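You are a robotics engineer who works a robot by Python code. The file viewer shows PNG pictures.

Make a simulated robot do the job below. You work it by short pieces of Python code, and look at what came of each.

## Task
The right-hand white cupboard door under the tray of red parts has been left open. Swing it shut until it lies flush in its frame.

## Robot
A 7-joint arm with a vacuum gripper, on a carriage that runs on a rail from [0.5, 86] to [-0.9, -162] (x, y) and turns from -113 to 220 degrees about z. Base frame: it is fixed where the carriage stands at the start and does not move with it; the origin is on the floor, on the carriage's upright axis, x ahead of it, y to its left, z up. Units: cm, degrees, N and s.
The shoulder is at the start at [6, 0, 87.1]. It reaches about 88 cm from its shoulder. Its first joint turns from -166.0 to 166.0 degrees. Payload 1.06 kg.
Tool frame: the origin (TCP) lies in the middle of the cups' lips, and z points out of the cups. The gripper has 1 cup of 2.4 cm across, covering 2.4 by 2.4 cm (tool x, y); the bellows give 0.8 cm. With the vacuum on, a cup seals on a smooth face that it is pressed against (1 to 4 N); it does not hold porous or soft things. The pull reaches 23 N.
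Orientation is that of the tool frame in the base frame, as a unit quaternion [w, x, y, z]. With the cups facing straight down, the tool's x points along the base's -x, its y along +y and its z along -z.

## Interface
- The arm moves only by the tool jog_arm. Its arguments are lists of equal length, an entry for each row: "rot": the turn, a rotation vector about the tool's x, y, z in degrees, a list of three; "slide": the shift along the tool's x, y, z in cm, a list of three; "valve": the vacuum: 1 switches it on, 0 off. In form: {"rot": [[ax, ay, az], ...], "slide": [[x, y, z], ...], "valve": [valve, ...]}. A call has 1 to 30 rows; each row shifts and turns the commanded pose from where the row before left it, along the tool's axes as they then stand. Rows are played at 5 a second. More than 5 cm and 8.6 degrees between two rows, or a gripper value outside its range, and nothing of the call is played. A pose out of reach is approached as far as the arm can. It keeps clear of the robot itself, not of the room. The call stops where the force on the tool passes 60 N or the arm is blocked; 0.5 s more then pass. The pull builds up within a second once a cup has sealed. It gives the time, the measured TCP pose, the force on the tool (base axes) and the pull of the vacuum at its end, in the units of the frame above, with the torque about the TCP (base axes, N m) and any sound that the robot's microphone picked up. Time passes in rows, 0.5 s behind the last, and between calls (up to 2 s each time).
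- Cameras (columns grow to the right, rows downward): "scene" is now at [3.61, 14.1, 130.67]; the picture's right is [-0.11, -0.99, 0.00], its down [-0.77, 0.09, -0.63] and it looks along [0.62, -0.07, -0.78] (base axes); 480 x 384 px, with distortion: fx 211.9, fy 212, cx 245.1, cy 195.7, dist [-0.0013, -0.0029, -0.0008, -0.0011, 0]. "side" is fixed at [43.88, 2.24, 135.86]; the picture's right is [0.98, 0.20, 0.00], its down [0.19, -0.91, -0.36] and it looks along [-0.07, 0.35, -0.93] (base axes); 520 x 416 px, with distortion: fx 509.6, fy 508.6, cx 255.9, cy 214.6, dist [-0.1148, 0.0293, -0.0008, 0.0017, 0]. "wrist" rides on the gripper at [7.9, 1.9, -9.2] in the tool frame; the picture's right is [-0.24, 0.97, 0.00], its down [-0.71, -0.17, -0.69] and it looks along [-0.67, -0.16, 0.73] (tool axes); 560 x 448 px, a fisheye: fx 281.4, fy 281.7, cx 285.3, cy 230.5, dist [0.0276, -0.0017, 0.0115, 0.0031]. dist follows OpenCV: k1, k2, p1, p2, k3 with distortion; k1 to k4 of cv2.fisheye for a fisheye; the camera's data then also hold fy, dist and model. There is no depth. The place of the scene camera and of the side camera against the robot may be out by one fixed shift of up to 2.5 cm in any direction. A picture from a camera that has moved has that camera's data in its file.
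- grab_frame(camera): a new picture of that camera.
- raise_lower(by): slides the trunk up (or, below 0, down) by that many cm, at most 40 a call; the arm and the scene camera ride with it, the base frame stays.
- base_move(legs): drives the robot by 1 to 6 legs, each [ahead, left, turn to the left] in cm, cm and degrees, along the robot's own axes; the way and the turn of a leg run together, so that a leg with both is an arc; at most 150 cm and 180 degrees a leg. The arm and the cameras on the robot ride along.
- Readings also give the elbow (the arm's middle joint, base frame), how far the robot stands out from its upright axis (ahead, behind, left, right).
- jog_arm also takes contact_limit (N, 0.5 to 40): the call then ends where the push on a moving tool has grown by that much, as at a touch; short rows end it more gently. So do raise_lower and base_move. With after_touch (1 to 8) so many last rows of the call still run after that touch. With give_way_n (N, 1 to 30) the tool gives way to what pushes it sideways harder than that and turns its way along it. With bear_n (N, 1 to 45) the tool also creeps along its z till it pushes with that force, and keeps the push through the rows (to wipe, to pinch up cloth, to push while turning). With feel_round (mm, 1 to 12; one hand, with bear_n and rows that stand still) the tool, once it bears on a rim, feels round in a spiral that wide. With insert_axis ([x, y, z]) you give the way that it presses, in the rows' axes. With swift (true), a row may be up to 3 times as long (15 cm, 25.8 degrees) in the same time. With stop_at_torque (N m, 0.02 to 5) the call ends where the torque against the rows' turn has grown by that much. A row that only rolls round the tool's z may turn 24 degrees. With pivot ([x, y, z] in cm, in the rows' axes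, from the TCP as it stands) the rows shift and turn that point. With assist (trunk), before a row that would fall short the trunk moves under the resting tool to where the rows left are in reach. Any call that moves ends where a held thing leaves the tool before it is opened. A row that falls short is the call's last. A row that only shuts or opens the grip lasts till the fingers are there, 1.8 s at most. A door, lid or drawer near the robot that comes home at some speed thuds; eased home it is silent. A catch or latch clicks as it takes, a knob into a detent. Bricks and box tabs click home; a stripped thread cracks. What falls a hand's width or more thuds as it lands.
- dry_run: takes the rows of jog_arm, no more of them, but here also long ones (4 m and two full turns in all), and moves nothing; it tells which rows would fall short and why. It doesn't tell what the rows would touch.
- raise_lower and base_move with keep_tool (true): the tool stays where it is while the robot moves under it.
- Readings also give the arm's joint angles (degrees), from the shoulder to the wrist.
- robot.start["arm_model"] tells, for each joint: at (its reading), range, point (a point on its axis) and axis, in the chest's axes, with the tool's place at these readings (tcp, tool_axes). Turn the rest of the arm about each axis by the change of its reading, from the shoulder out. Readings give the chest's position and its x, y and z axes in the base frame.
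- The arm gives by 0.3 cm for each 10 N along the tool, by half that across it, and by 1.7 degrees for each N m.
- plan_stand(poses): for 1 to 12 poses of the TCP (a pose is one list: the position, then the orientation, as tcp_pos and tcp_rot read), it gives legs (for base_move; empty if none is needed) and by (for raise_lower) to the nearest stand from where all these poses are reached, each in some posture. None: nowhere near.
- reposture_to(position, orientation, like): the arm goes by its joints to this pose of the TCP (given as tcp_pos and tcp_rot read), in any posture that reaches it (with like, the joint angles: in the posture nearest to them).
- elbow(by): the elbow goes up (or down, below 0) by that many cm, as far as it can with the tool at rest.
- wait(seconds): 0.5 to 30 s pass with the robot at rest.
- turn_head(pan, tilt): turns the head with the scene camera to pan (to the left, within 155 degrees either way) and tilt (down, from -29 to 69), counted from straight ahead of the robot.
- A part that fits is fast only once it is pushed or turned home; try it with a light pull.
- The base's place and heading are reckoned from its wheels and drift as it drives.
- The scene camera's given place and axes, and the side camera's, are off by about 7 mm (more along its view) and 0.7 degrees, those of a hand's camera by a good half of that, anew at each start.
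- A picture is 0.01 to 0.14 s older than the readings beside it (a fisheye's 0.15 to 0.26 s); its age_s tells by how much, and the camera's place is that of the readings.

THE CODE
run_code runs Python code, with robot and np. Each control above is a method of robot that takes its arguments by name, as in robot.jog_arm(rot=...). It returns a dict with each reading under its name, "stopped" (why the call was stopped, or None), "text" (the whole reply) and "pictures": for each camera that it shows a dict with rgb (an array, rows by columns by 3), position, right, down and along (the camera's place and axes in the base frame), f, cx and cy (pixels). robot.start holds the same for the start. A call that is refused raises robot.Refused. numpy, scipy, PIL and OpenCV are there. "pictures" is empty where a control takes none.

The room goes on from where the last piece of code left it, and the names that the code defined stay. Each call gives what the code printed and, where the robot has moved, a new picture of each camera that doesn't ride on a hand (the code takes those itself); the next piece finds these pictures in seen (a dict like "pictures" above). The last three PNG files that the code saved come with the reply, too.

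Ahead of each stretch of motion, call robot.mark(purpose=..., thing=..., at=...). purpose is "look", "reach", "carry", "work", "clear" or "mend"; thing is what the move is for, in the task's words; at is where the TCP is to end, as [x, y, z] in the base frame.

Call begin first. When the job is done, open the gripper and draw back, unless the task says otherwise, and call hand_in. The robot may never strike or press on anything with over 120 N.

Request:
begin()

```text
The code runs in /workdir/runs/start0.
t: 0.0
tcp_pos: [38.48, 3.45, 79.03]
tcp_rot: [0.0, 0.0, 1.0, -0.001]
force: [-0.5, 0.6, 0.0]
ft_torque: [-0.02, 0.0, 0.0]
pull: 0.2
joint angles: [-8.4, 2.0, -2.4, 131.4, 0.1, 46.6, 5.9]
elbow: [10.66, 0.46, 120.1]
trunk travel left (down, up): [-27.8, 31.2]
robot x, y, heading: [0.1, 0.08, 0.1]
stands out: [43.3, 22.3, 107.1, 183.0]
chest position: [0.02, 0.12, 87.03]
chest axes: [[1.0, 0.0, 0.0], [0.0, 1.0, 0.0], [0.0, 0.0, 1.0]]
head pan, tilt: [-6.4, 51.2]
at 0 s; pictures: scene, side
```

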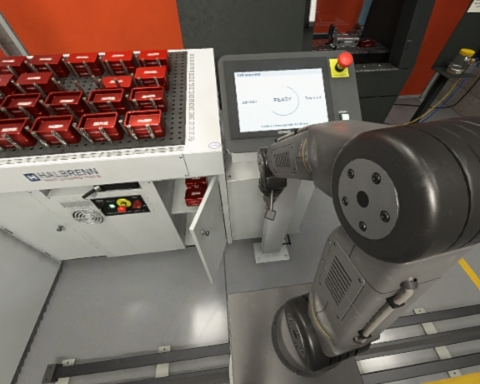

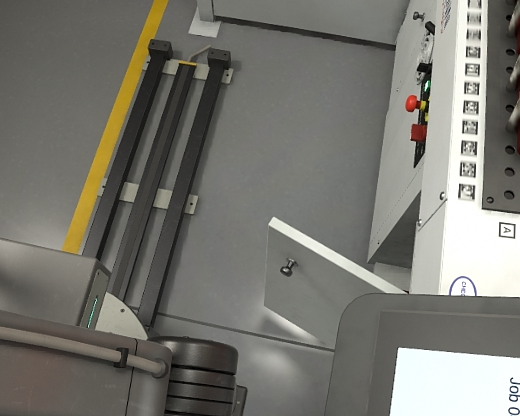

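```python
from PIL import Image
import cv2, json
s=robot.start
for k,v in s.items():
    if k not in('pictures',): print(k,v)
for n,p in s['pictures'].items():
    print(n,{k:v for k,v in p.items() if k!='rgb'})
def save(p,name,sc=2,crop=None):
    im=Image.fromarray(p['rgb'])
    if crop: im=im.crop(crop)
    im=im.resize((int(im.width*sc),int(im.height*sc)),Image.BICUBIC); im.save(name)
save(s['pictures']['scene'],'a.png',3)
save(s['pictures']['side'],'b.png',3)
w=robot.grab_frame(camera='wrist')
print(w['text'])
save(w['pictures']['wrist'],'c.png',2)
```

```text
stopped None
text t: 0.0
tcp_pos: [38.48, 3.45, 79.03]
tcp_rot: [0.0, 0.0, 1.0, -0.001]
force: [-0.5, 0.6, 0.0]
ft_torque: [-0.02, 0.0, 0.0]
pull: 0.2
joint angles: [-8.4, 2.0, -2.4, 131.4, 0.1, 46.6, 5.9]
elbow: [10.66, 0.46, 120.1]
trunk travel left (down, up): [-27.8, 31.2]
robot x, y, heading: [0.1, 0.08, 0.1]
stands out: [43.3, 22.3, 107.1, 183.0]
chest position: [0.02, 0.12, 87.03]
chest axes: [[1.0, 0.0, 0.0], [0.0, 1.0, 0.0], [0.0, 0.0, 1.0]]
head pan, tilt: [-6.4, 51.2]
t 0.0
tcp_pos [38.48, 3.45, 79.03]
tcp_rot [0.0, 0.0, 1.0, -0.001]
force [-0.5, 0.6, 0.0]
ft_torque [-0.02, 0.0, 0.0]
pull 0.2
joint angles [-8.4, 2.0, -2.4, 131.4, 0.1, 46.6, 5.9]
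elbow [10.66, 0.46, 120.1]
trunk travel left (down, up) [-27.8, 31.2]
robot x, y, heading [0.1, 0.08, 0.1]
stands out [43.3, 22.3, 107.1, 183.0]
chest position [0.02, 0.12, 87.03]
chest axes [[1.0, 0.0, 0.0], [0.0, 1.0, 0.0], [0.0, 0.0, 1.0]]
head pan, tilt [-6.4, 51.2]
arm_model {'at': [-8.39, 1.99, -2.44, 131.39, 0.14, 46.62, 5.86], 'range': [[-164.0, 164.0], [-84.0, 118.0], [-147.0, 147.0], [2.0, 147.0], [-164.0, 164.0], [-115.0, 115.0], [-172.0, 172.0]], 'point': [[6.0, 0.0, -16.37], [6.0, 0.0, 0.0], [6.34, 0.05, 9.94], [10.81, 0.55, 32.99], [21.38, 1.65, 28.04], [38.48, 3.4, 11.8], [38.48, 3.41, 4.8]], 'axis': [[0.0, 0.0, -1.0], [-0.1459, 0.9893, 0.0], [0.0343, 0.0051, 0.9994], [-0.1037, 0.9946, -0.0015], [0.723, 0.0744, -0.6868], [-0.1021, 0.9948, 0.0003], [0.0, 0.0003, -1.0]], 'slides': [False, False, False, False, False, False, False], 'tcp': [38.48, 3.41, -8.0], 'tool_axes': [[-1.0, 0.0, 0.0], [0.0, 1.0, 0.0003], [0.0, 0.0003, -1.0]]}
scene {'position': array([  3.61,  14.1 , 130.67]), 'right': array([-0.1119, -0.9937,  0.    ]), 'down': array([-0.7741,  0.0872, -0.627 ]), 'along': array([ 0.6231, -0.0702, -0.779 ]), 'f': 211.9, 'cx': 245.1, 'cy': 195.7, 'fy': 212.0, 'dist': array([-0.0013, -0.0029, -0.0008, -0.0011,  0.    ]), 'model': 'radial', 'age_s': 0.046}
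wrist {'position': array([30.5 ,  5.15, 88.45]), 'right': array([ 2.352e-01,  9.719e-01, -4.000e-04]), 'down': array([ 0.7088, -0.1712,  0.6843]), 'along': array([ 0.665 , -0.1612, -0.7292]), 'f': 281.4, 'cx': 285.3, 'cy': 230.5, 'fy': 281.7, 'dist': array([ 0.0276, -0.0017,  0.0115,  0.0031]), 'model': 'fisheye', 'age_s': 0.187}
side {'position': array([ 43.88,   2.24, 135.86]), 'right': array([0.98  , 0.1992, 0.    ]), 'down': array([ 0.1859, -0.9145, -0.3593]), 'along': array([-0.0716,  0.3521, -0.9332]), 'f': 509.6, 'cx': 255.9, 'cy': 214.6, 'fy': 508.6, 'dist': array([-0.1148,  0.0293, -0.0008,  0.0017,  0.    ]), 'model': 'radial', 'age_s': 0.045}
taken
at 0 s; pictures: a.png, b.png, c.png
```

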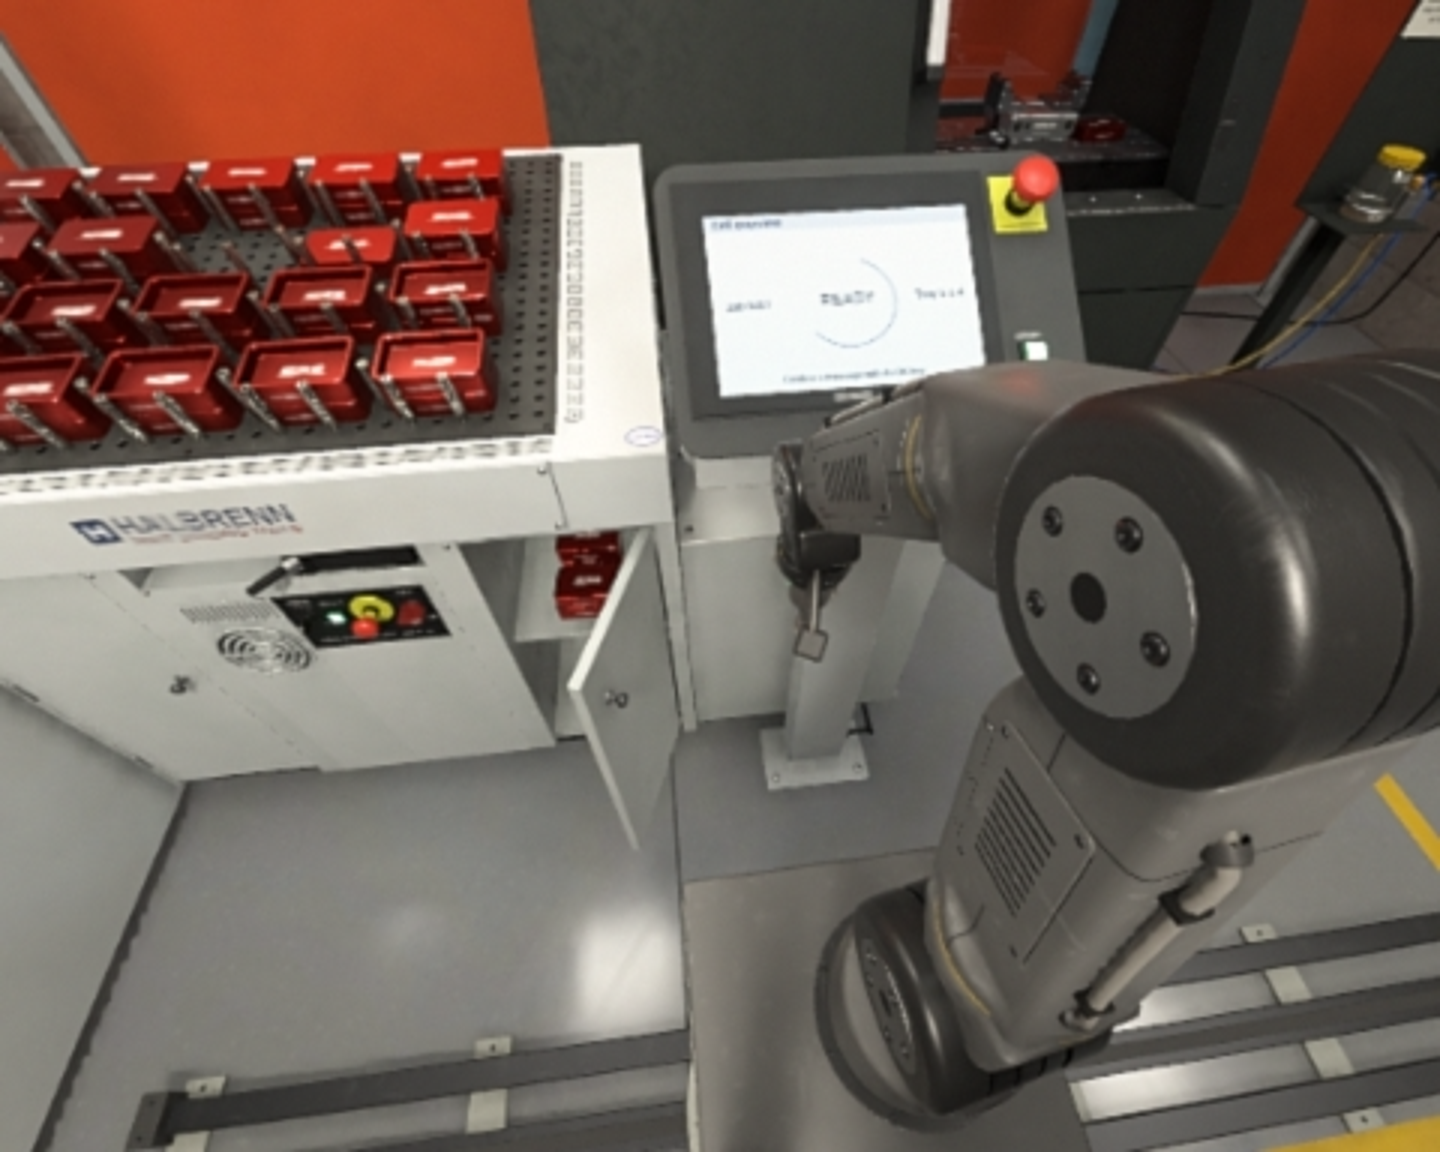

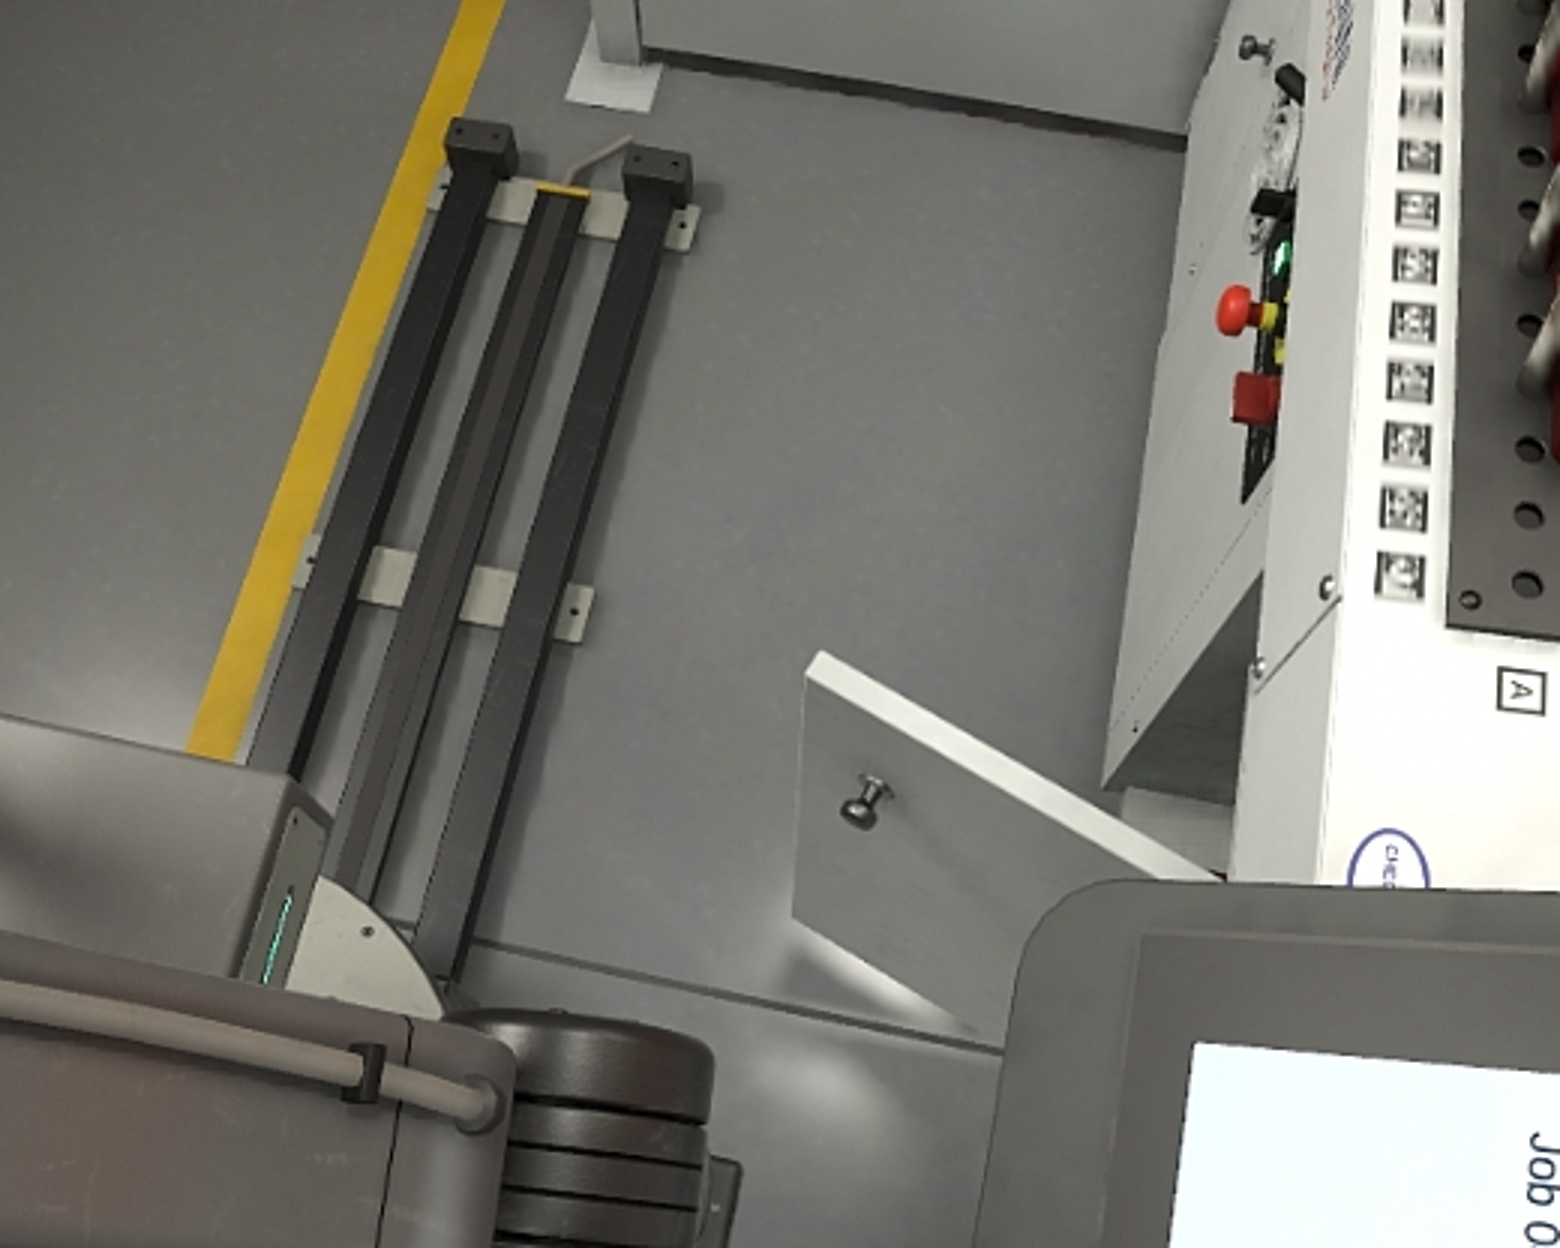

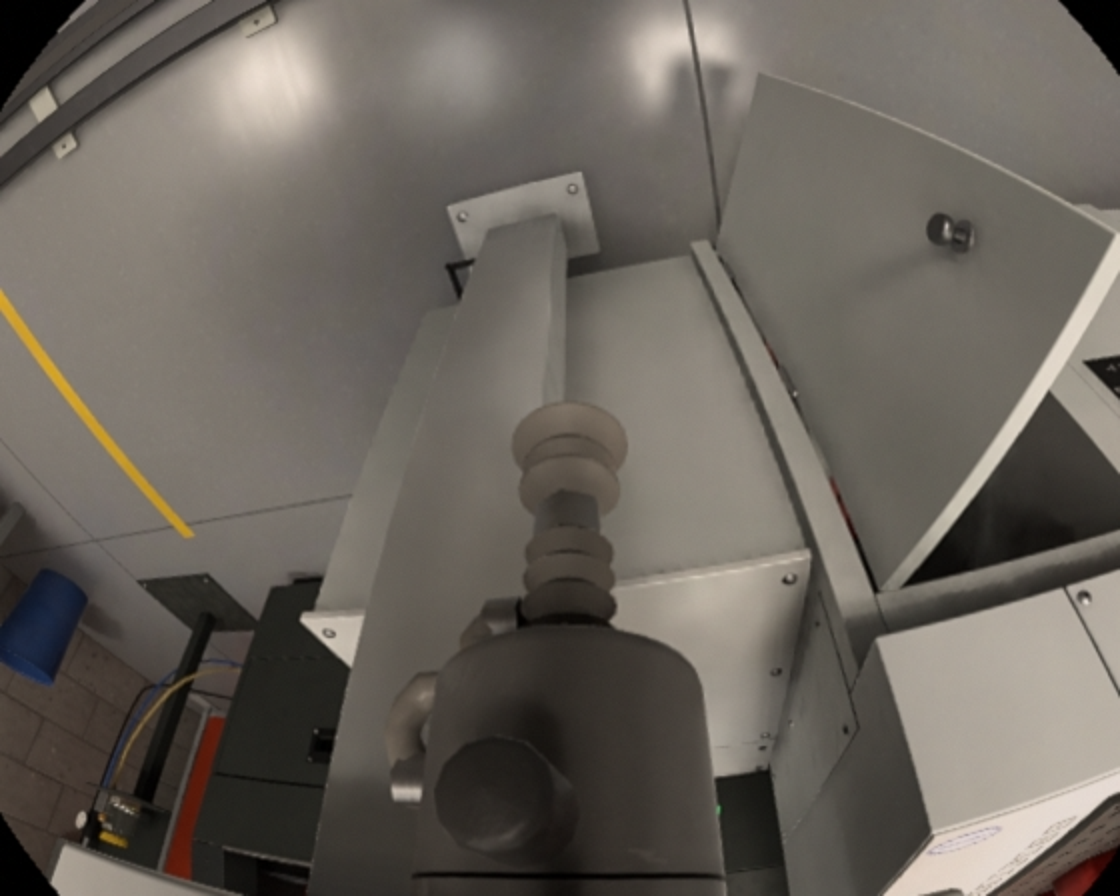

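```python
P0=dict(s['pictures']); P0['wrist']=w['pictures']['wrist']
def ray(p,u,v):
    K=np.array([[p['f'],0,p['cx']],[0,p['fy'],p['cy']],[0,0,1.]])
    pt=np.array([[[u,v]]],float)
    if p['model']=='fisheye': x=cv2.fisheye.undistortPoints(pt,K,np.array(p['dist']))[0,0]
    else: x=cv2.undistortPoints(pt,K,np.array(p['dist']))[0,0]
    d=x[0]*p['right']+x[1]*p['down']+p['along']
    return np.array(p['position'],float),d/np.linalg.norm(d)
def proj(p,X):
    K=np.array([[p['f'],0,p['cx']],[0,p['fy'],p['cy']],[0,0,1.]])
    X=np.atleast_2d(X)-p['position']; C=np.c_[X@p['right'],X@p['down'],X@p['along']]
    if p['model']=='fisheye':
        r=np.hypot(C[:,0],C[:,1]); th=np.arctan2(r,C[:,2]); k=p['dist']
        td=th*(1+k[0]*th**2+k[1]*th**4+k[2]*th**6+k[3]*th**8)
        return np.c_[p['f']*td*C[:,0]/r+p['cx'],p['fy']*td*C[:,1]/r+p['cy']]
    return cv2.projectPoints(C,np.zeros(3),np.zeros(3),K,np.array(p['dist']))[0][:,0]
def tri(rs):
    A=np.zeros((3,3));b=np.zeros(3)
    for o,d in rs:
        M=np.eye(3)-np.outer(d,d);A+=M;b+=M@o
    X=np.linalg.solve(A,b)
    return X.round(2),[round(float(np.linalg.norm(np.cross(X-o,d))),2) for o,d in rs]
def R(n,u,v):
    sc={'scene':3,'side':3,'wrist':2}[n]
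    return ray(P0[n],(u+.5)/sc-.5,(v+.5)/sc-.5)
def onz(r,z): o,d=r; return (o+d*(z-o[2])/d[2]).round(2)
def onx(r,x): o,d=r; return (o+d*(x-o[0])/d[0]).round(2)
print('top free',tri([R('scene',580,690),R('side',806,673),R('wrist',1115,235)]))
print('bot free',tri([R('scene',638,848),R('side',793,915),R('wrist',759,73)]))
print('knob',tri([R('scene',621,700),R('side',858,812),R('wrist',940,230)]))
print('hinge top',tri([R('scene',652,530),R('wrist',884,590)]))
print('frame left bot',tri([R('scene',555,742),R('side',1103,787)]))
print('frame right bot',tri([R('scene',696,730),R('wrist',691,243)]))
print('table corner top',tri([R('scene',666,450),R('wrist',932,832)]))
print('table corner low',tri([R('scene',672,521),R('wrist',878,638)]))
print('screw low',tri([R('scene',560,523),R('wrist',1084,597),R('side',1258,668)]))
print('plate corner',tri([R('scene',769,789),R('wrist',582,172)]))
print('plate corner2',tri([R('scene',870,779),R('wrist',446,207)]))
print('estop',tri([R('scene',366,628),R('side',1232,310)]))
print('panel screen tl',tri([R('scene',702,215),R('side',1195,1042)]),tri([R('scene',721,396),R('side',1195,1042)]))
save(P0['scene'],'a.png',8,(150,140,290,300))
save(P0['wrist'],'b.png',5,(330,20,560,340))
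save(P0['side'],'c.png',6,(240,170,460,370))
```

```text
top free (array([40.3 , 26.92, 69.55]), [0.26, 0.79, 0.56])
bot free (array([40.71, 27.3 , 11.01]), [0.61, 0.96, 0.66])
knob (array([44.12, 23.75, 59.47]), [0.38, 0.83, 0.51])
hinge top (array([63.14, 18.5 , 70.17]), [0.13, 0.13])
frame left bot (array([65.63, 44.5 ,  6.65]), [0.79, 0.79])
frame right bot (array([64.74, 15.64,  7.5 ]), [0.19, 0.19])
table corner top (array([59.39, 15.45, 86.09]), [0.09, 0.09])
table corner low (array([59.47, 15.65, 75.17]), [0.12, 0.12])
screw low (array([59.38, 28.68, 76.25]), [0.34, 0.57, 0.88])
plate corner (array([50.47,  2.08,  7.53]), [0.21, 0.21])
plate corner2 (array([ 50.13, -18.17,   8.15]), [0.19, 0.19])
estop (array([61.56, 60.36, 56.17]), [0.42, 0.42])
panel screen tl (array([ 50.18,   8.64, 112.35]), [2.58, 2.58]) (array([53.95,  9.28, 95.92]), [0.58, 0.58])
at 0 s; pictures: a.png, b.png, c.png
```

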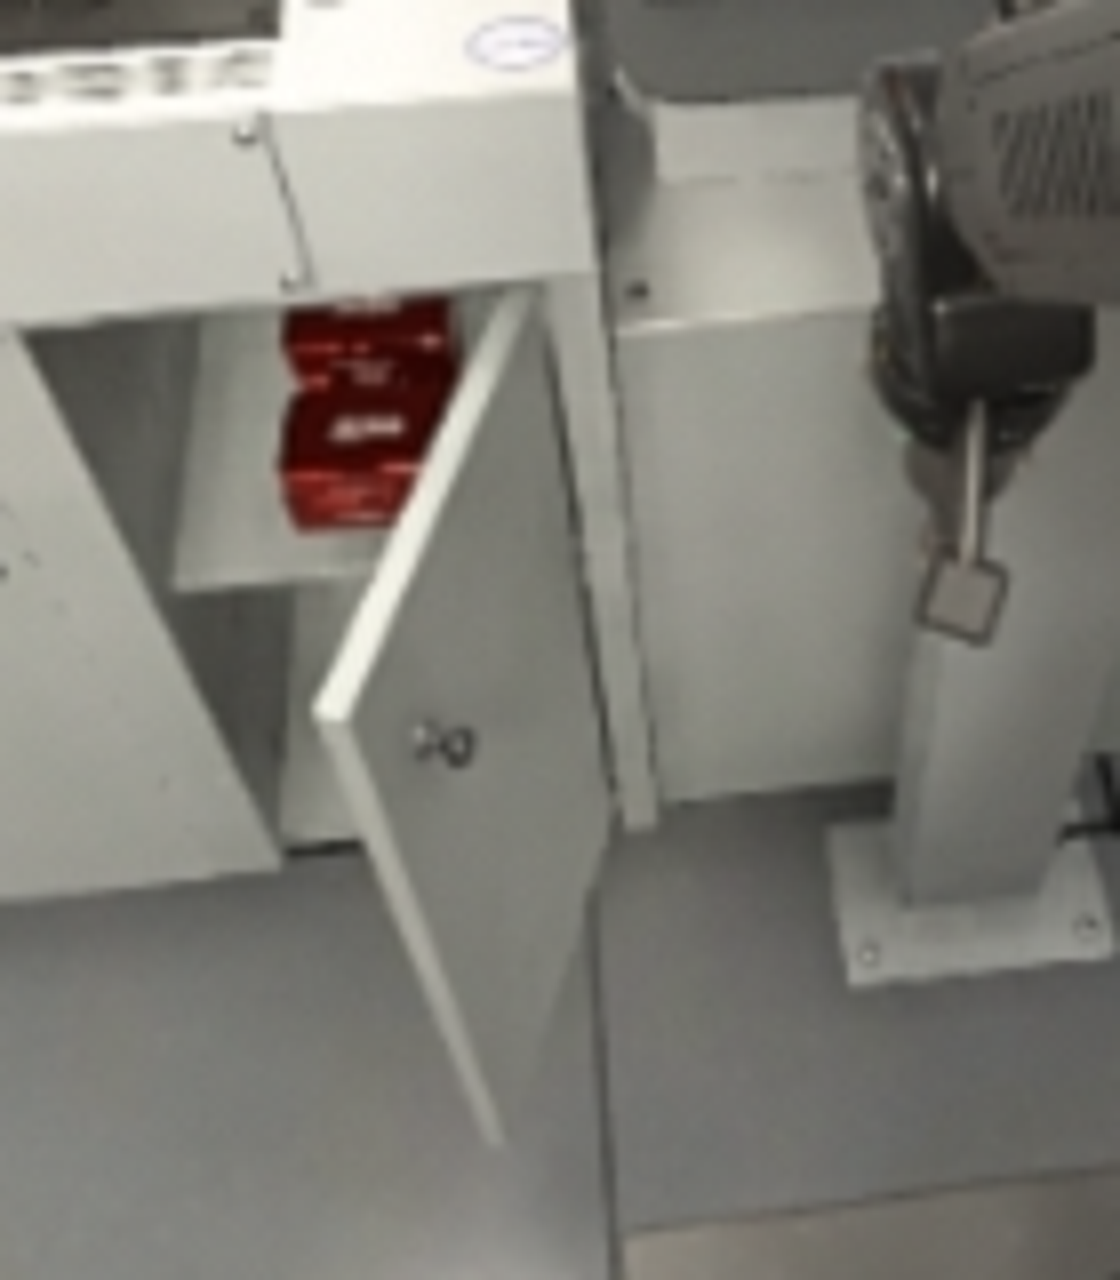

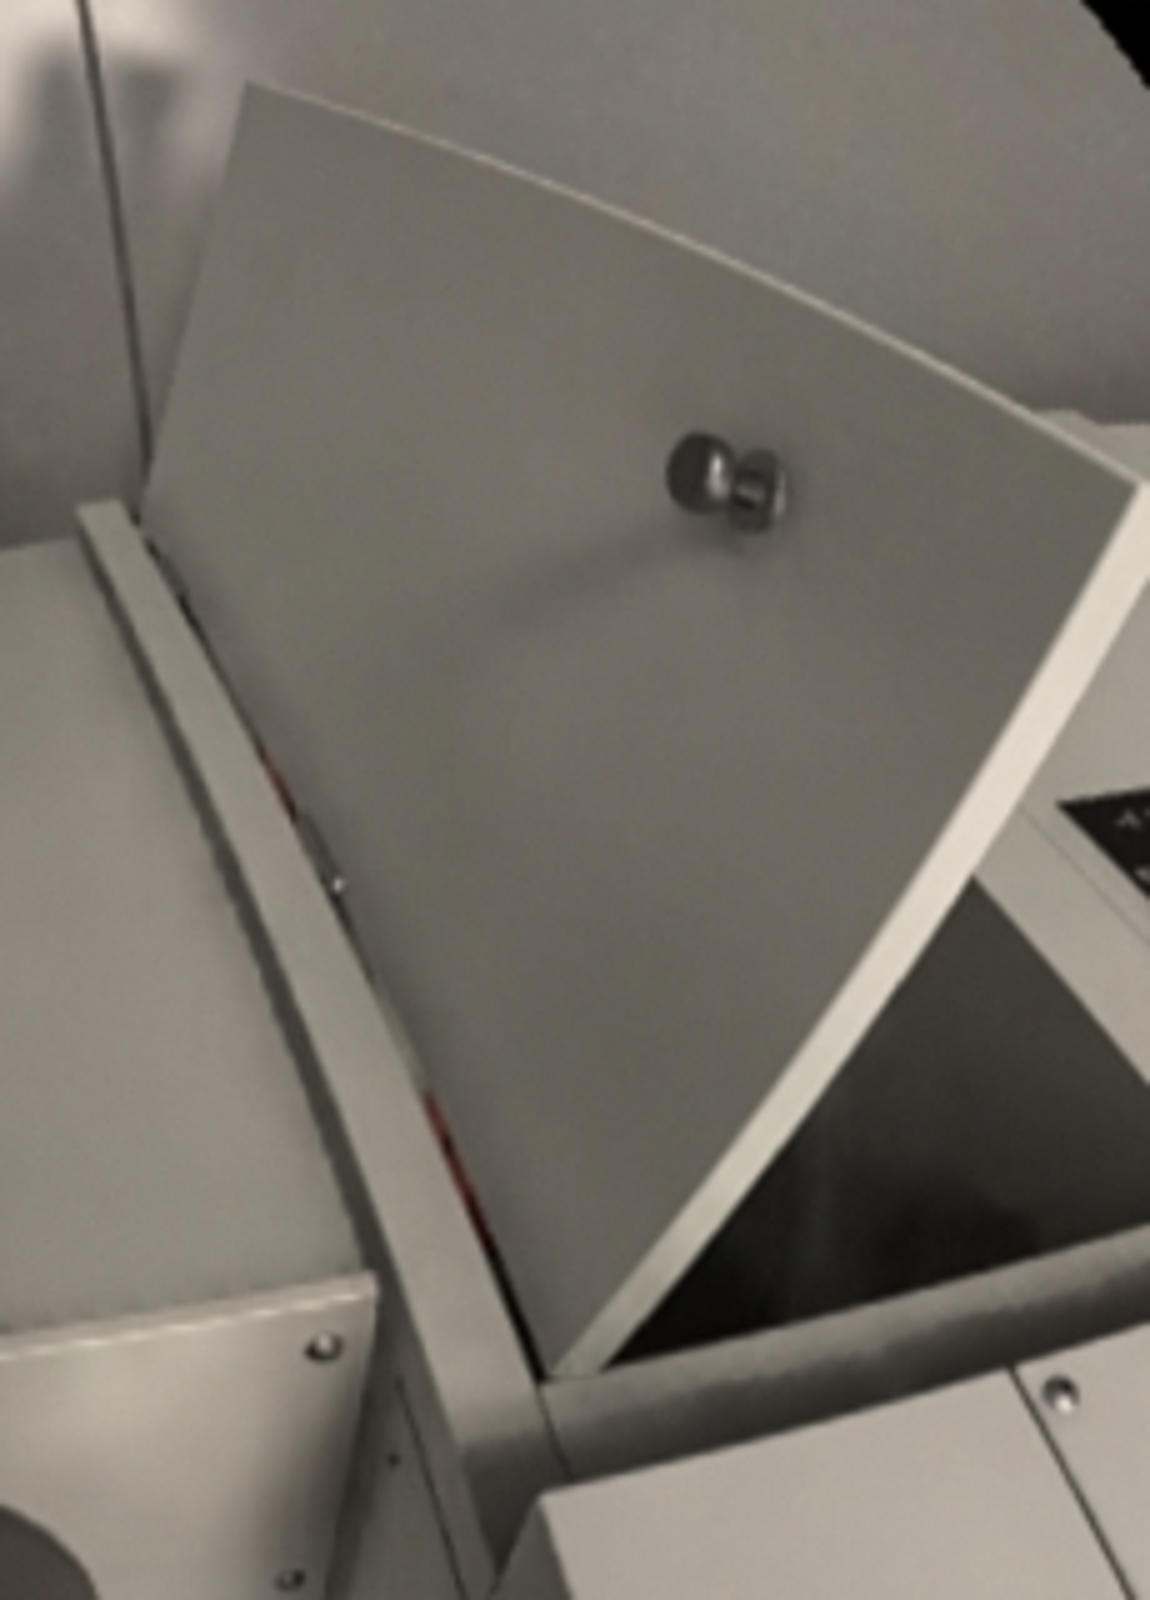

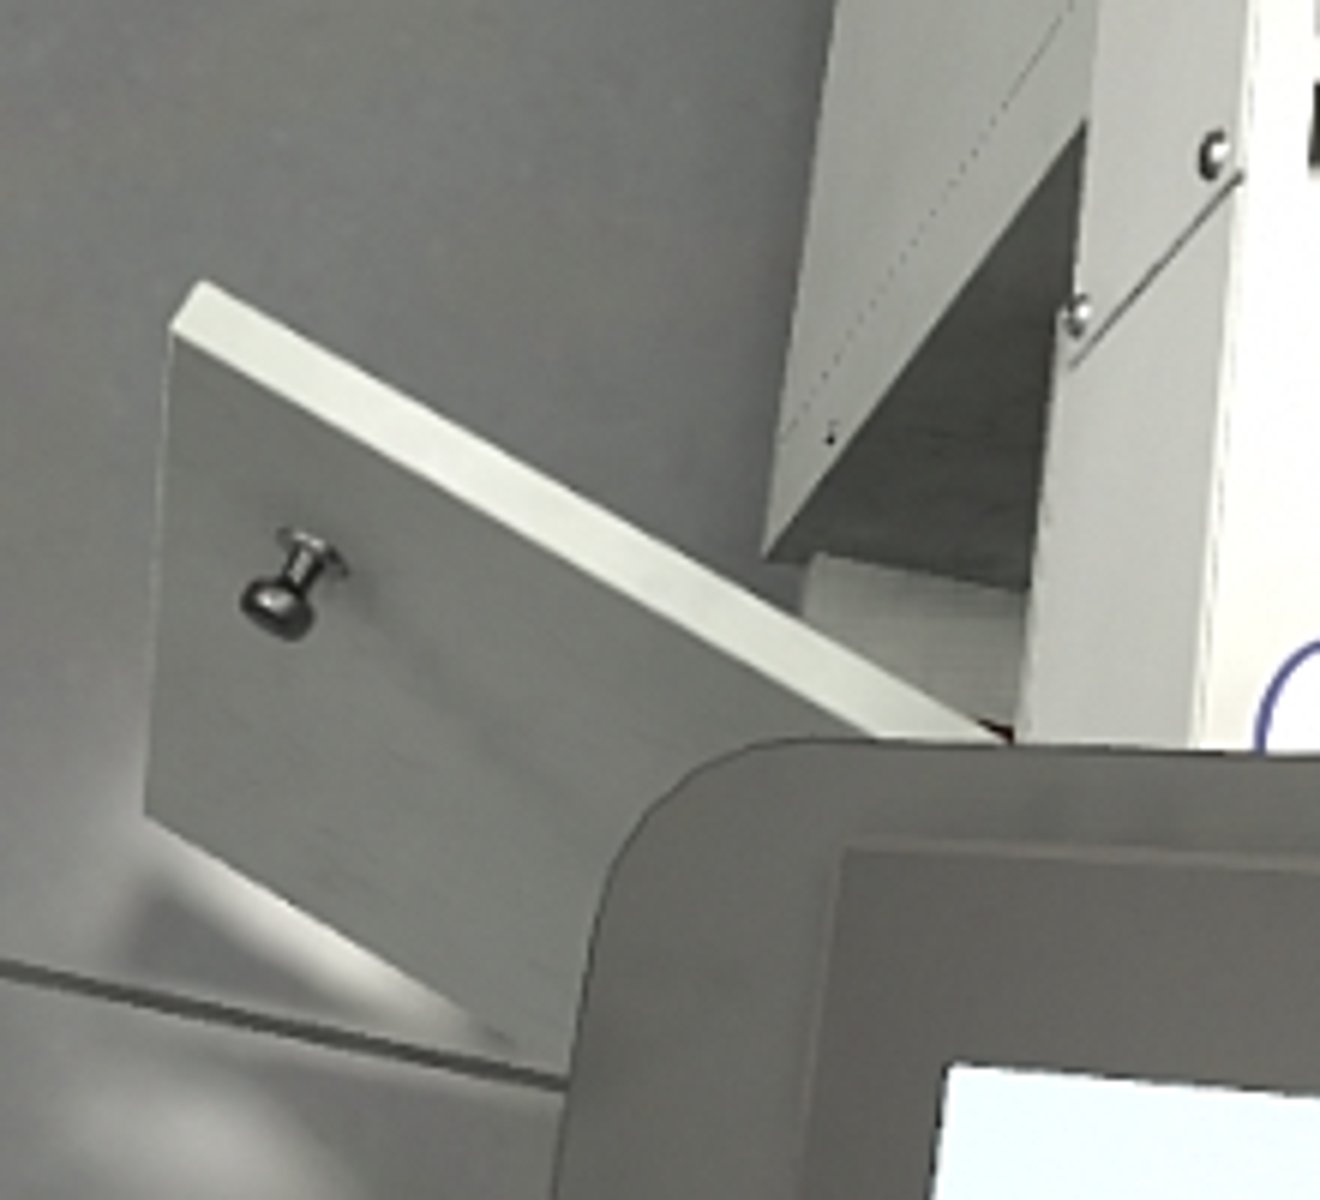

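```python
from scipy.optimize import least_squares
from scipy.spatial.transform import Rotation as Ro
def px(u,v,sc,o=(0,0)): return np.array([(u+.5)/sc-.5+o[0],(v+.5)/sc-.5+o[1]])
A=lambda u,v:px(u,v,8,(150,140)); B=lambda u,v:px(u,v,5,(330,20)); C=lambda u,v:px(u,v,6,(240,170))
a=lambda u,v:px(u,v,3); b=lambda u,v:px(u,v,2)
obs={
'topfree':dict(scene=A(342,722),wrist=B(1138,486),side=C(171,326)),
'topfree_in':dict(scene=A(314,712),side=C(204,281)),
'botfree':dict(scene=A(503,1145),wrist=B(247,81),side=C(145,811)),
'knob':dict(scene=A(458,746),wrist=B(700,473),side=C(277,607)),
'hingetop':dict(wrist=B(552,1376)),
'flb':dict(scene=A(283,866),side=C(765,556)),
'frb':dict(scene=A(657,827),wrist=B(77,507)),
'frb2':dict(scene=A(626,830),wrist=B(120,500)),
'tct':dict(scene=A(577,88),wrist=b(932,832)),
'tcl':dict(scene=A(594,270),wrist=B(541,1496)),
'screwl':dict(scene=A(291,279),wrist=B(1060,1393),side=C(1076,316)),
'screwu':dict(scene=A(245,133),side=C(1213,155)),
'seaml':dict(scene=A(314,292),wrist=B(1008,1368),side=C(1066,372)),
'pl1':dict(scene=A(850,987),wrist=b(582,172)),
'plb1':dict(scene=A(868,953),wrist=b(572,188)),
'plb2':dict(scene=A(1086,925),wrist=b(462,216)),
'shelfscrew':dict(scene=A(637,291),wrist=B(323,1347)),
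'bolt1':dict(scene=a(205,1086),side=a(682,226)),
'bolt2':dict(scene=a(492,1046),side=a(574,611)),
'estop':dict(scene=a(366,628),side=a(1234,310)),
'knob2':dict(scene=a(177,688),side=a(1248,47)),
'screen_bl':dict(scene=a(721,396),side=C(947,1064)),
}
names=list(obs); cams=['scene','side','wrist']
def camset(x):
    out={}
    for i,c in enumerate(cams):
        p=dict(P0[c]); Rm=Ro.from_rotvec(np.radians(x[6*i+3:6*i+6])).as_matrix()
        p['position']=P0[c]['position']+x[6*i:6*i+3]+(x[18:21] if c!='wrist' else 0)
        for k in('right','down','along'): p[k]=Rm@P0[c][k]
        out[c]=p
    return out
X0=[tri([ray(P0[c],*uv) for c,uv in obs[n].items()])[0] if len(obs[n])>1 else np.array([63,18.5,70]) for n in names]
def res(x):
    cs=camset(x); X=dict(zip(names,x[21:].reshape(-1,3))); r=[]
    for n in names:
        for c,uv in obs[n].items(): r+=list((proj(cs[c],X[n])[0]-uv)/0.6)
    for i,c in enumerate(cams):
        k=0.55 if c=='wrist' else 1
        r+=list(x[6*i:6*i+3]/(0.5*k))+list(x[6*i+3:6*i+6]/(0.45*k))
    r+=list(x[18:21]/1.3)
    for n in('pl1','plb1','plb2','bolt1','bolt2'): r.append((X[n][2]-1.3)/0.7)
    r+=list((X['topfree']-X['botfree'])[:2]/0.1)+list((X['tct']-X['tcl'])[:2]/0.1)
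    r+=[(X['topfree'][2]-X['hingetop'][2])/0.05,(X['topfree'][2]-X['topfree_in'][2])/0.05,(X['tcl'][2]-X['seaml'][2])/0.1]
    return np.array(r)
sol=least_squares(res,np.r_[np.zeros(21),np.ravel(X0)],loss='soft_l1')
print(sol.cost,sol.x[:21].round(2))
CS=camset(sol.x); X=dict(zip(names,sol.x[21:].reshape(-1,3)))
for n in names: print(n,X[n].round(2),[np.round(proj(CS[c],X[n])[0]-uv,1) for c,uv in obs[n].items()])
# panel front edge in the side picture
for uv in [(1025,950),(1000,1100),(975,1245),(1100,882)]:
    print(uv,[onz(ray(CS['side'],*a(*uv)),z) for z in (86,90,94)])
for uv in [(700,458),(770,456)]:
    print(uv,[onz(ray(CS['scene'],*a(*uv)),z) for z in (86,90,94)])
```

```text
4.9581243360262786 [-0.33 -0.25  0.31 -0.07  0.24 -0.53  0.21  0.37 -0.14  0.    0.11  0.12
  0.03 -0.02 -0.09 -0.07  0.04  0.01 -0.63  0.58  1.16]
topfree [40.08 27.65 69.29] [array([-0.1, -0.2]), array([ 0., -0.]), array([ 0.1, -0. ])]
topfree_in [40.61 28.9  69.3 ] [array([-0.3,  0.1]), array([0. , 0.1])]
botfree [40.11 27.67 10.26] [array([ 0.4, -0. ]), array([-0.1,  0.1]), array([-0.3, -0.2])]
knob [43.78 24.1  59.44] [array([0.1, 0.2]), array([0., 0.]), array([0., 0.])]
hingetop [64.58 18.68 69.29] [array([0., 0.])]
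flb [64.82 45.01  6.4 ] [array([0.1, 0. ]), array([ 0., -0.])]
frb [64.77 15.45  6.48] [array([-0.2, -0.2]), array([-0.1, -0.1])]
frb2 [64.18 17.93  7.92] [array([-0.2, -0.4]), array([-0.1, -0.1])]
tct [59.48 15.37 86.  ] [array([-0.1, -0.2]), array([ 0.1, -0.1])]
tcl [59.48 15.39 75.1 ] [array([ 0.2, -0. ]), array([-0.1, -0.1])]
screwl [59.3  29.24 76.2 ] [array([0. , 0.3]), array([-0.1,  0.1]), array([-0. , -0.1])]
screwu [59.29 29.21 85.  ] [array([0.1, 0.1]), array([ 0. , -0.1])]
seaml [59.5  28.38 75.08] [array([0.2, 0.2]), array([0.1, 0.1]), array([ 0., -0.])]
pl1 [51.83  1.49  1.24] [array([-0.2, -0.3]), array([-0.1, -0.1])]
plb1 [54.05 -0.54  1.33] [array([0.2, 0.2]), array([0.1, 0.1])]
plb2 [ 54.04 -18.43   1.41] [array([0.3, 0.4]), array([0.2, 0.2])]
shelfscrew [68.05 13.33 64.68] [array([ 0.1, -0.1]), array([ 0. , -0.1])]
bolt1 [13.84 99.7   1.31] [array([-0.1, -0.1]), array([-0. ,  0.1])]
bolt2 [13.73 53.91  1.5 ] [array([-0. ,  0.2]), array([0.1, 0.1])]
estop [60.75 60.43 57.72] [array([-0.2, -0.1]), array([-0. ,  0.1])]
knob2 [62.97 95.57 43.97] [array([0., 0.]), array([ 0., -0.])]
screen_bl [53.18  9.64 97.14] [array([-0., -0.]), array([-0.,  0.])]
(1025, 950) [array([49.98, 13.39, 86.  ]), array([49.47, 12.59, 90.  ]), array([48.96, 11.79, 94.  ])]
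(1000, 1100) [array([49.92,  8.39, 86.  ]), array([49.41,  7.98, 90.  ]), array([48.9 ,  7.58, 94.  ])]
(975, 1245) [array([49.86,  3.79, 86.  ]), array([49.35,  3.74, 90.  ]), array([48.85,  3.7 , 94.  ])]
(1100, 882) [array([52.14, 16.18, 86.  ]), array([51.46, 15.16, 90.  ]), array([50.78, 14.14, 94.  ])]
(700, 458) [array([58.  , 11.65, 86.  ]), array([53.21, 11.89, 90.  ]), array([48.41, 12.13, 94.  ])]
(770, 456) [array([57.42,  3.89, 86.  ]), array([52.67,  4.8 , 90.  ]), array([47.92,  5.72, 94.  ])]
at 0 s; pictures: none, as the robot has not moved
```

```python
am=s['arm_model']; chest=np.array(s['chest position'])
def fk(q):
    T=np.eye(4); pts=[]
    for i in range(7):
        p=np.array(am['point'][i]); ax=np.array(am['axis'][i]); ax=ax/np.linalg.norm(ax)
        pts.append(T[:3,:3]@p+T[:3,3]+chest)
        Rm=Ro.from_rotvec(ax*np.radians(q[i]-am['at'][i])).as_matrix()
        M=np.eye(4);M[:3,:3]=Rm;M[:3,3]=p-Rm@p; T=T@M
    return T[:3,:3]@np.array(am['tcp'])+T[:3,3]+chest, Ro.from_matrix(T[:3,:3]@np.array(am['tool_axes']).T), np.array(pts)
def ik(q,p,Rt):
    q=np.array(q,float)
    def e(q):
        a_,b_,_=fk(q); return np.r_[p-a_,(Rt*b_.inv()).as_rotvec()*30]
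    for _ in range(15):
        e0=e(q); J=np.array([(e(q+np.eye(7)[i]*.01)-e0)/.01 for i in range(7)]).T
        q-=np.linalg.pinv(J)@e0
        if np.linalg.norm(e0)<.01:break
    return q
def rot_of(r): q=r['tcp_rot']; return Ro.from_quat([q[1],q[2],q[3],q[0]])
def rows(p0,R0,poses):
    rot=[];sl=[]
    for p,Rm in poses:
        sl.append(R0.inv().apply(p-p0).round(4).tolist()); rot.append(np.degrees((R0.inv()*Rm).as_rotvec()).round(4).tolist()); p0,R0=p,Rm
    return dict(rot=rot,slide=sl,valve=[0]*len(sl))
H=np.array([64.6,18.65,0]); rc=19.5; zc=64.5
p0=np.array(s['tcp_pos']); R0=rot_of(s)
def zdir(yaw,pit): y,p=np.radians([yaw,pit]); return np.array([np.cos(y)*np.cos(p),np.sin(y)*np.cos(p),-np.sin(p)])
def align(Rm,z):
    z0=Rm.apply([0,0,1]); c=np.cross(z0,z); n=np.linalg.norm(c)
    return Rm if n<1e-9 else Ro.from_rotvec(c/n*np.arctan2(n,z0@z))*Rm
Y0,PI0=56,10
Rs=align(R0,zdir(Y0,PI0))
def door_pose(phi):
    f=np.radians(phi); k=min(phi/70,1)
    Rm=align(Ro.from_euler('z',Y0*k-Y0,degrees=True)*Rs,zdir(Y0*k,PI0*k))
    n=np.array([np.cos(f),np.sin(f),0]); tilt=np.arccos(np.clip(Rm.apply([0,0,1])@n,-1,1))
    return H+rc*np.array([-np.sin(f),np.cos(f),0])+[0,0,zc]-n*1.2*np.sin(tilt),Rm
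pc,Rc=door_pose(70); n70=zdir(70,0); ppre=pc-2.5*n70
N=16; reach=[]
c1=p0+np.array([0,3,-6]); c2=ppre-8*n70
for i in range(1,N+1):
    t=i/N; u=t*t*(3-2*t)
    reach.append(((1-u)**3*p0+3*u*(1-u)**2*c1+3*u*u*(1-u)*c2+u**3*ppre, Ro.from_rotvec((Rc*R0.inv()).as_rotvec()*u)*R0))
arc=[door_pose(f) for f in np.linspace(70,0,11)]
q=np.array(s['joint angles'])
for p,Rm in reach+arc:
    q=ik(q,p,Rm); pts=fk(q)[2]
    print(p.round(1),q.round(0),'elb',pts[3].round(0),'fore',pts[4].round(0),'wr',pts[5].round(0),'cam',(p+Rm.apply([7.9,1.9,-9.2])).round(0))
rw=rows(p0,R0,reach+arc)
print(np.linalg.norm(rw['rot'],axis=1).max(),np.linalg.norm(rw['slide'],axis=1).max())
print(robot.dry_run(**rw)['text'])
```

```text
[38.5  3.6 78.8] [ -8.   2.  -3. 132.   1.  46.   5.] elb [ 11.   1. 120.] fore [ 21.   2. 115.] wr [38.  3. 99.] cam [31.  5. 88.]
[38.5  3.9 78.2] [ -8.   2.  -3. 133.   4.  43.   2.] elb [ 11.   1. 120.] fore [ 21.   1. 115.] wr [38.  3. 98.] cam [30.  5. 87.]
[38.6  4.4 77.3] [ -7.   2.  -3. 135.   9.  38.  -3.] elb [ 11.   1. 120.] fore [ 21.   1. 114.] wr [37.  2. 97.] cam [30.  5. 86.]
[38.8  5.2 76.1] [ -6.   3.  -3. 138.  19.  33. -12.] elb [ 11.   0. 120.] fore [ 21.   1. 114.] wr [36.  2. 95.] cam [30.  6. 84.]
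[39.1  6.4 74.6] [ -4.   5.  -2. 140.  34.  28. -27.] elb [ 13.   0. 120.] fore [ 22.   1. 113.] wr [36.  1. 93.] cam [30.  6. 82.]
[39.5  7.8 72.9] [  0.   8.   2. 142.  56.  24. -50.] elb [ 14.   0. 119.] fore [ 23.   0. 111.] wr [35.  1. 91.] cam [30.  7. 80.]
[40.1  9.5 71.2] [  6.  13.   7. 144.  83.  25. -77.] elb [ 17.  -1. 118.] fore [ 25.  -0. 110.] wr [34.  1. 88.] cam [30.  8. 77.]
[40.9 11.3 69.5] [   9.   20.   11.  144.  106.   29. -101.] elb [ 21.  -2. 117.] fore [ 27.  -1. 107.] wr [34.  1. 85.] cam [30.  9. 75.]
[41.7 13.4 68. ] [   9.   27.   12.  144.  119.   38. -116.] elb [ 24.  -2. 115.] fore [ 30.  -1. 105.] wr [33.  1. 81.] cam [30. 10. 72.]
[42.5 15.4 66.7] [   8.   34.   12.  143.  126.   47. -125.] elb [ 28.  -2. 112.] fore [ 32.  -1. 102.] wr [33.  2. 78.] cam [31. 12. 70.]
[43.2 17.3 65.7] [   7.   41.   13.  140.  130.   55. -131.] elb [ 30.  -2. 110.] fore [34. -0. 99.] wr [34.  3. 75.] cam [32. 14. 68.]
[43.9 19.1 65.1] [   7.   47.   14.  138.  131.   62. -134.] elb [ 33.  -2. 107.] fore [35. -0. 96.] wr [34.  4. 73.] cam [32. 15. 66.]
[44.5 20.5 64.7] [   7.   51.   15.  135.  132.   67. -137.] elb [ 34.  -2. 105.] fore [37.  0. 94.] wr [34.  5. 71.] cam [33. 17. 65.]
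[44.9 21.7 64.5] [   6.   55.   16.  133.  132.   71. -138.] elb [ 35.  -2. 103.] fore [37.  1. 92.] wr [34.  6. 69.] cam [33. 18. 64.]
[45.2 22.4 64.5] [   6.   57.   17.  132.  132.   73. -139.] elb [ 36.  -2. 102.] fore [38.  1. 91.] wr [34.  6. 68.] cam [34. 19. 63.]
[45.3 22.6 64.5] [   6.   58.   17.  131.  132.   74. -139.] elb [ 36.  -2. 102.] fore [38.  1. 91.] wr [34.  6. 68.] cam [34. 19. 63.]
[46.2 25.  64.5] [   4.   58.   19.  129.  135.   72. -139.] elb [ 36.  -1. 102.] fore [38.  3. 91.] wr [35.  9. 68.] cam [35. 21. 63.]
[47.1 27.2 64.5] [   1.   60.   22.  128.  145.   74. -143.] elb [ 36.   1. 101.] fore [38.  5. 90.] wr [35. 12. 68.] cam [35. 25. 63.]
[48.3 29.3 64.5] [  -1.   62.   25.  125.  154.   76. -146.] elb [ 37.   2. 100.] fore [38.  7. 89.] wr [34. 16. 67.] cam [36. 28. 63.]
[49.7 31.3 64.5] [  -4.   64.   28.  122.  163.   77. -149.] elb [37.  4. 98.] fore [39. 10. 88.] wr [34. 19. 67.] cam [38. 31. 63.]
[51.4 33.  64.5] [  -7.   67.   31.  117.  171.   79. -152.] elb [37.  6. 97.] fore [39. 12. 87.] wr [35. 22. 67.] cam [39. 34. 63.]
[53.3 34.5 64.5] [  -9.   69.   33.  112.  177.   80. -154.] elb [37.  7. 96.] fore [39. 14. 87.] wr [36. 25. 66.] cam [41. 37. 62.]
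[55.3 35.8 64.5] [ -11.   71.   34.  106.  183.   81. -157.] elb [37.  9. 95.] fore [40. 16. 86.] wr [37. 28. 66.] cam [44. 39. 62.]
[57.5 36.8 64.5] [ -14.   74.   35.   99.  188.   81. -159.] elb [37. 10. 93.] fore [40. 17. 85.] wr [39. 31. 66.] cam [46. 41. 62.]
[59.8 37.6 64.5] [ -16.   77.   36.   91.  193.   82. -162.] elb [37. 11. 92.] fore [41. 19. 84.] wr [40. 34. 65.] cam [49. 43. 62.]
[62.2 38.  64.5] [ -18.   80.   37.   83.  197.   82. -165.] elb [37. 13. 90.] fore [41. 21. 83.] wr [42. 36. 65.] cam [52. 45. 62.]
[64.6 38.2 64.5] [ -20.   83.   38.   74.  201.   82. -168.] elb [36. 14. 88.] fore [41. 22. 81.] wr [45. 38. 65.] cam [55. 46. 62.]
7.469804990761138 2.6393105065528
every row is in reach
at 0 s; pictures: scene, side
```

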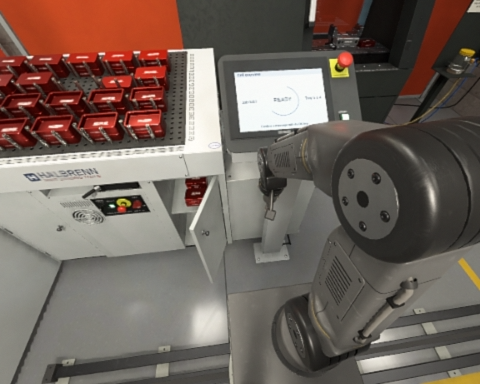

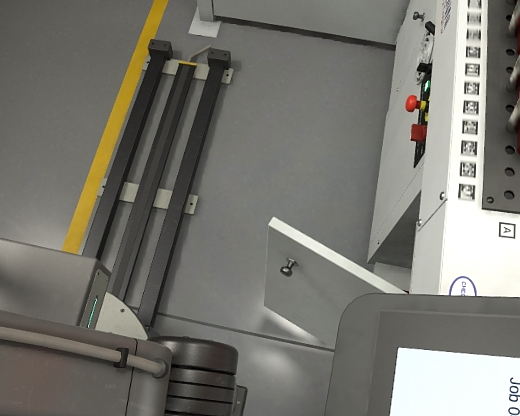

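```python
Y0,PI0=58,10
Rs=align(R0,zdir(Y0,PI0))
pc,Rc=door_pose(70); ppre=pc-3.0*n70
q0=np.array(s['joint angles'])
qg=ik([-14,57,-2,131,-45,-70,40],ppre,Rc); print(qg.round(1),ppre)
for t in np.linspace(0,1,11):
    p,Rm,pts=fk(q0+(qg-q0)*t)
    print(p.round(1),'door gap',round(-(p-H)@n70,1),'elb',pts[3].round(0),'fore',pts[4].round(0),'wr',pts[5].round(0),'cam',(p+Rm.apply([7.9,1.9,-9.2])).round(0))
q=qg
for f in np.linspace(70,0,8):
    p,Rm=door_pose(f); q=ik(q,p,Rm); pts=fk(q)[2]
    print(p.round(1),q.round(0),'elb',pts[3].round(0),'fore',pts[4].round(0),'wr',pts[5].round(0))
```

```text
[ -6.4  55.3   4.1 130.9 -48.  -81.5  51. ] [45.13974585 22.19757695 64.5       ]
[38.5  3.5 79. ] door gap 23.1 elb [ 11.   1. 120.] fore [ 21.   2. 115.] wr [38.  4. 99.] cam [31.  5. 88.]
[42.2  3.3 76.2] door gap 22.1 elb [ 14.   1. 119.] fore [ 24.   2. 114.] wr [39.  4. 96.] cam [33.  5. 84.]
[45.4  3.7 73.6] door gap 20.6 elb [ 17.   2. 119.] fore [ 26.   3. 112.] wr [40.  4. 93.] cam [35.  6. 80.]
[48.2  4.8 71.2] door gap 18.6 elb [ 20.   2. 117.] fore [ 28.   3. 110.] wr [40.  5. 89.] cam [37.  6. 77.]
[50.2  6.7 69. ] door gap 16.1 elb [ 22.   2. 116.] fore [ 30.   3. 108.] wr [41.  5. 86.] cam [39.  7. 73.]
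[51.4  9.2 67.1] door gap 13.4 elb [ 25.   3. 114.] fore [ 32.   4. 105.] wr [40.  5. 83.] cam [40.  9. 70.]
[51.7 12.1 65.6] door gap 10.6 elb [ 27.   3. 112.] fore [ 34.   4. 103.] wr [40.  5. 80.] cam [40. 11. 68.]
[51.1 15.1 64.5] door gap 7.9 elb [ 30.   3. 110.] fore [ 35.   4. 100.] wr [39.  5. 77.] cam [39. 13. 66.]
[49.7 18.  63.9] door gap 5.7 elb [ 32.   3. 108.] fore [36.  4. 97.] wr [38.  5. 74.] cam [38. 15. 64.]
[47.7 20.4 63.9] door gap 4.1 elb [ 34.   4. 106.] fore [37.  5. 94.] wr [36.  6. 71.] cam [36. 17. 64.]
[45.1 22.2 64.5] door gap 3.3 elb [ 35.   4. 103.] fore [38.  5. 91.] wr [35.  6. 68.] cam [34. 18. 64.]
[46.2 25.  64.5] [ -9.  56.   6. 128. -44. -79.  52.] elb [ 35.   5. 103.] fore [38.  7. 91.] wr [36.  8. 68.]
[47.6 28.2 64.5] [-12.  57.  12. 126. -30. -79.  48.] elb [ 35.   7. 102.] fore [37. 10. 91.] wr [35. 13. 67.]
[49.5 31.  64.5] [-15.  60.  17. 122. -16. -79.  44.] elb [ 35.   9. 101.] fore [37. 13. 90.] wr [35. 18. 67.]
[51.9 33.5 64.5] [-18.  62.  20. 116.  -4. -79.  40.] elb [35. 11. 99.] fore [38. 16. 89.] wr [35. 23. 66.]
[54.7 35.5 64.5] [-20.  66.  23. 108.   7. -79.  36.] elb [35. 12. 98.] fore [38. 18. 88.] wr [37. 27. 66.]
[57.8 36.9 64.5] [-23.  69.  25.  98.  16. -79.  32.] elb [35. 14. 96.] fore [39. 21. 87.] wr [39. 31. 65.]
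[61.2 37.8 64.5] [-25.  74.  26.  87.  23. -79.  27.] elb [35. 15. 93.] fore [39. 23. 85.] wr [42. 35. 65.]
[64.6 38.2 64.5] [-27.  79.  26.  74.  30. -78.  21.] elb [35. 17. 90.] fore [40. 24. 83.] wr [45. 38. 64.]
at 0 s; pictures: none, as the robot has not moved
```

```python
def quat(Rm): x,y,z,w_=Rm.as_quat(); return [float(w_),float(x),float(y),float(z)]
robot.mark(purpose='reach',thing='right-hand white cupboard door',at=ppre.round(1).tolist())
r=robot.reposture_to(position=ppre.tolist(),orientation=quat(Rc),like=qg.tolist())
print(r['text'])
w1=robot.grab_frame(camera='wrist')['pictures']['wrist']
def overlay(p,pts,name,sc=2):
    im=cv2.resize(p['rgb'],None,fx=sc,fy=sc,interpolation=cv2.INTER_CUBIC)
    for u,v in proj(p,np.array(pts)): cv2.circle(im,(int((u+.5)*sc),int((v+.5)*sc)),4,(0,255,0),1)
    Image.fromarray(im).save(name)
overlay(w1,[X[n] for n in('topfree','botfree','knob','hingetop','tcl','tct','frb')]+[pc],'a.png')
```

```text
t: 3.0
tcp_pos: [45.07, 22.25, 64.37]
tcp_rot: [0.341, 0.002, 0.766, 0.545]
force: [0.4, 0.2, -0.8]
ft_torque: [-0.04, -0.02, 0.0]
pull: 0.0
joint angles: [-4.5, 55.6, 6.1, 130.8, -48.3, -80.3, 49.9]
elbow: [35.14, 2.76, 102.75]
trunk travel left (down, up): [-27.8, 31.2]
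robot x, y, heading: [0.1, 0.08, 0.1]
stands out: [46.3, 22.3, 107.1, 183.0]
chest position: [-0.05, -0.08, 87.04]
chest axes: [[1.0, 0.0, 0.0], [0.0, 1.0, 0.0], [0.0, 0.0, 1.0]]
head pan, tilt: [-6.4, 51.2]
at 3 s; pictures: scene, side, a.png
```

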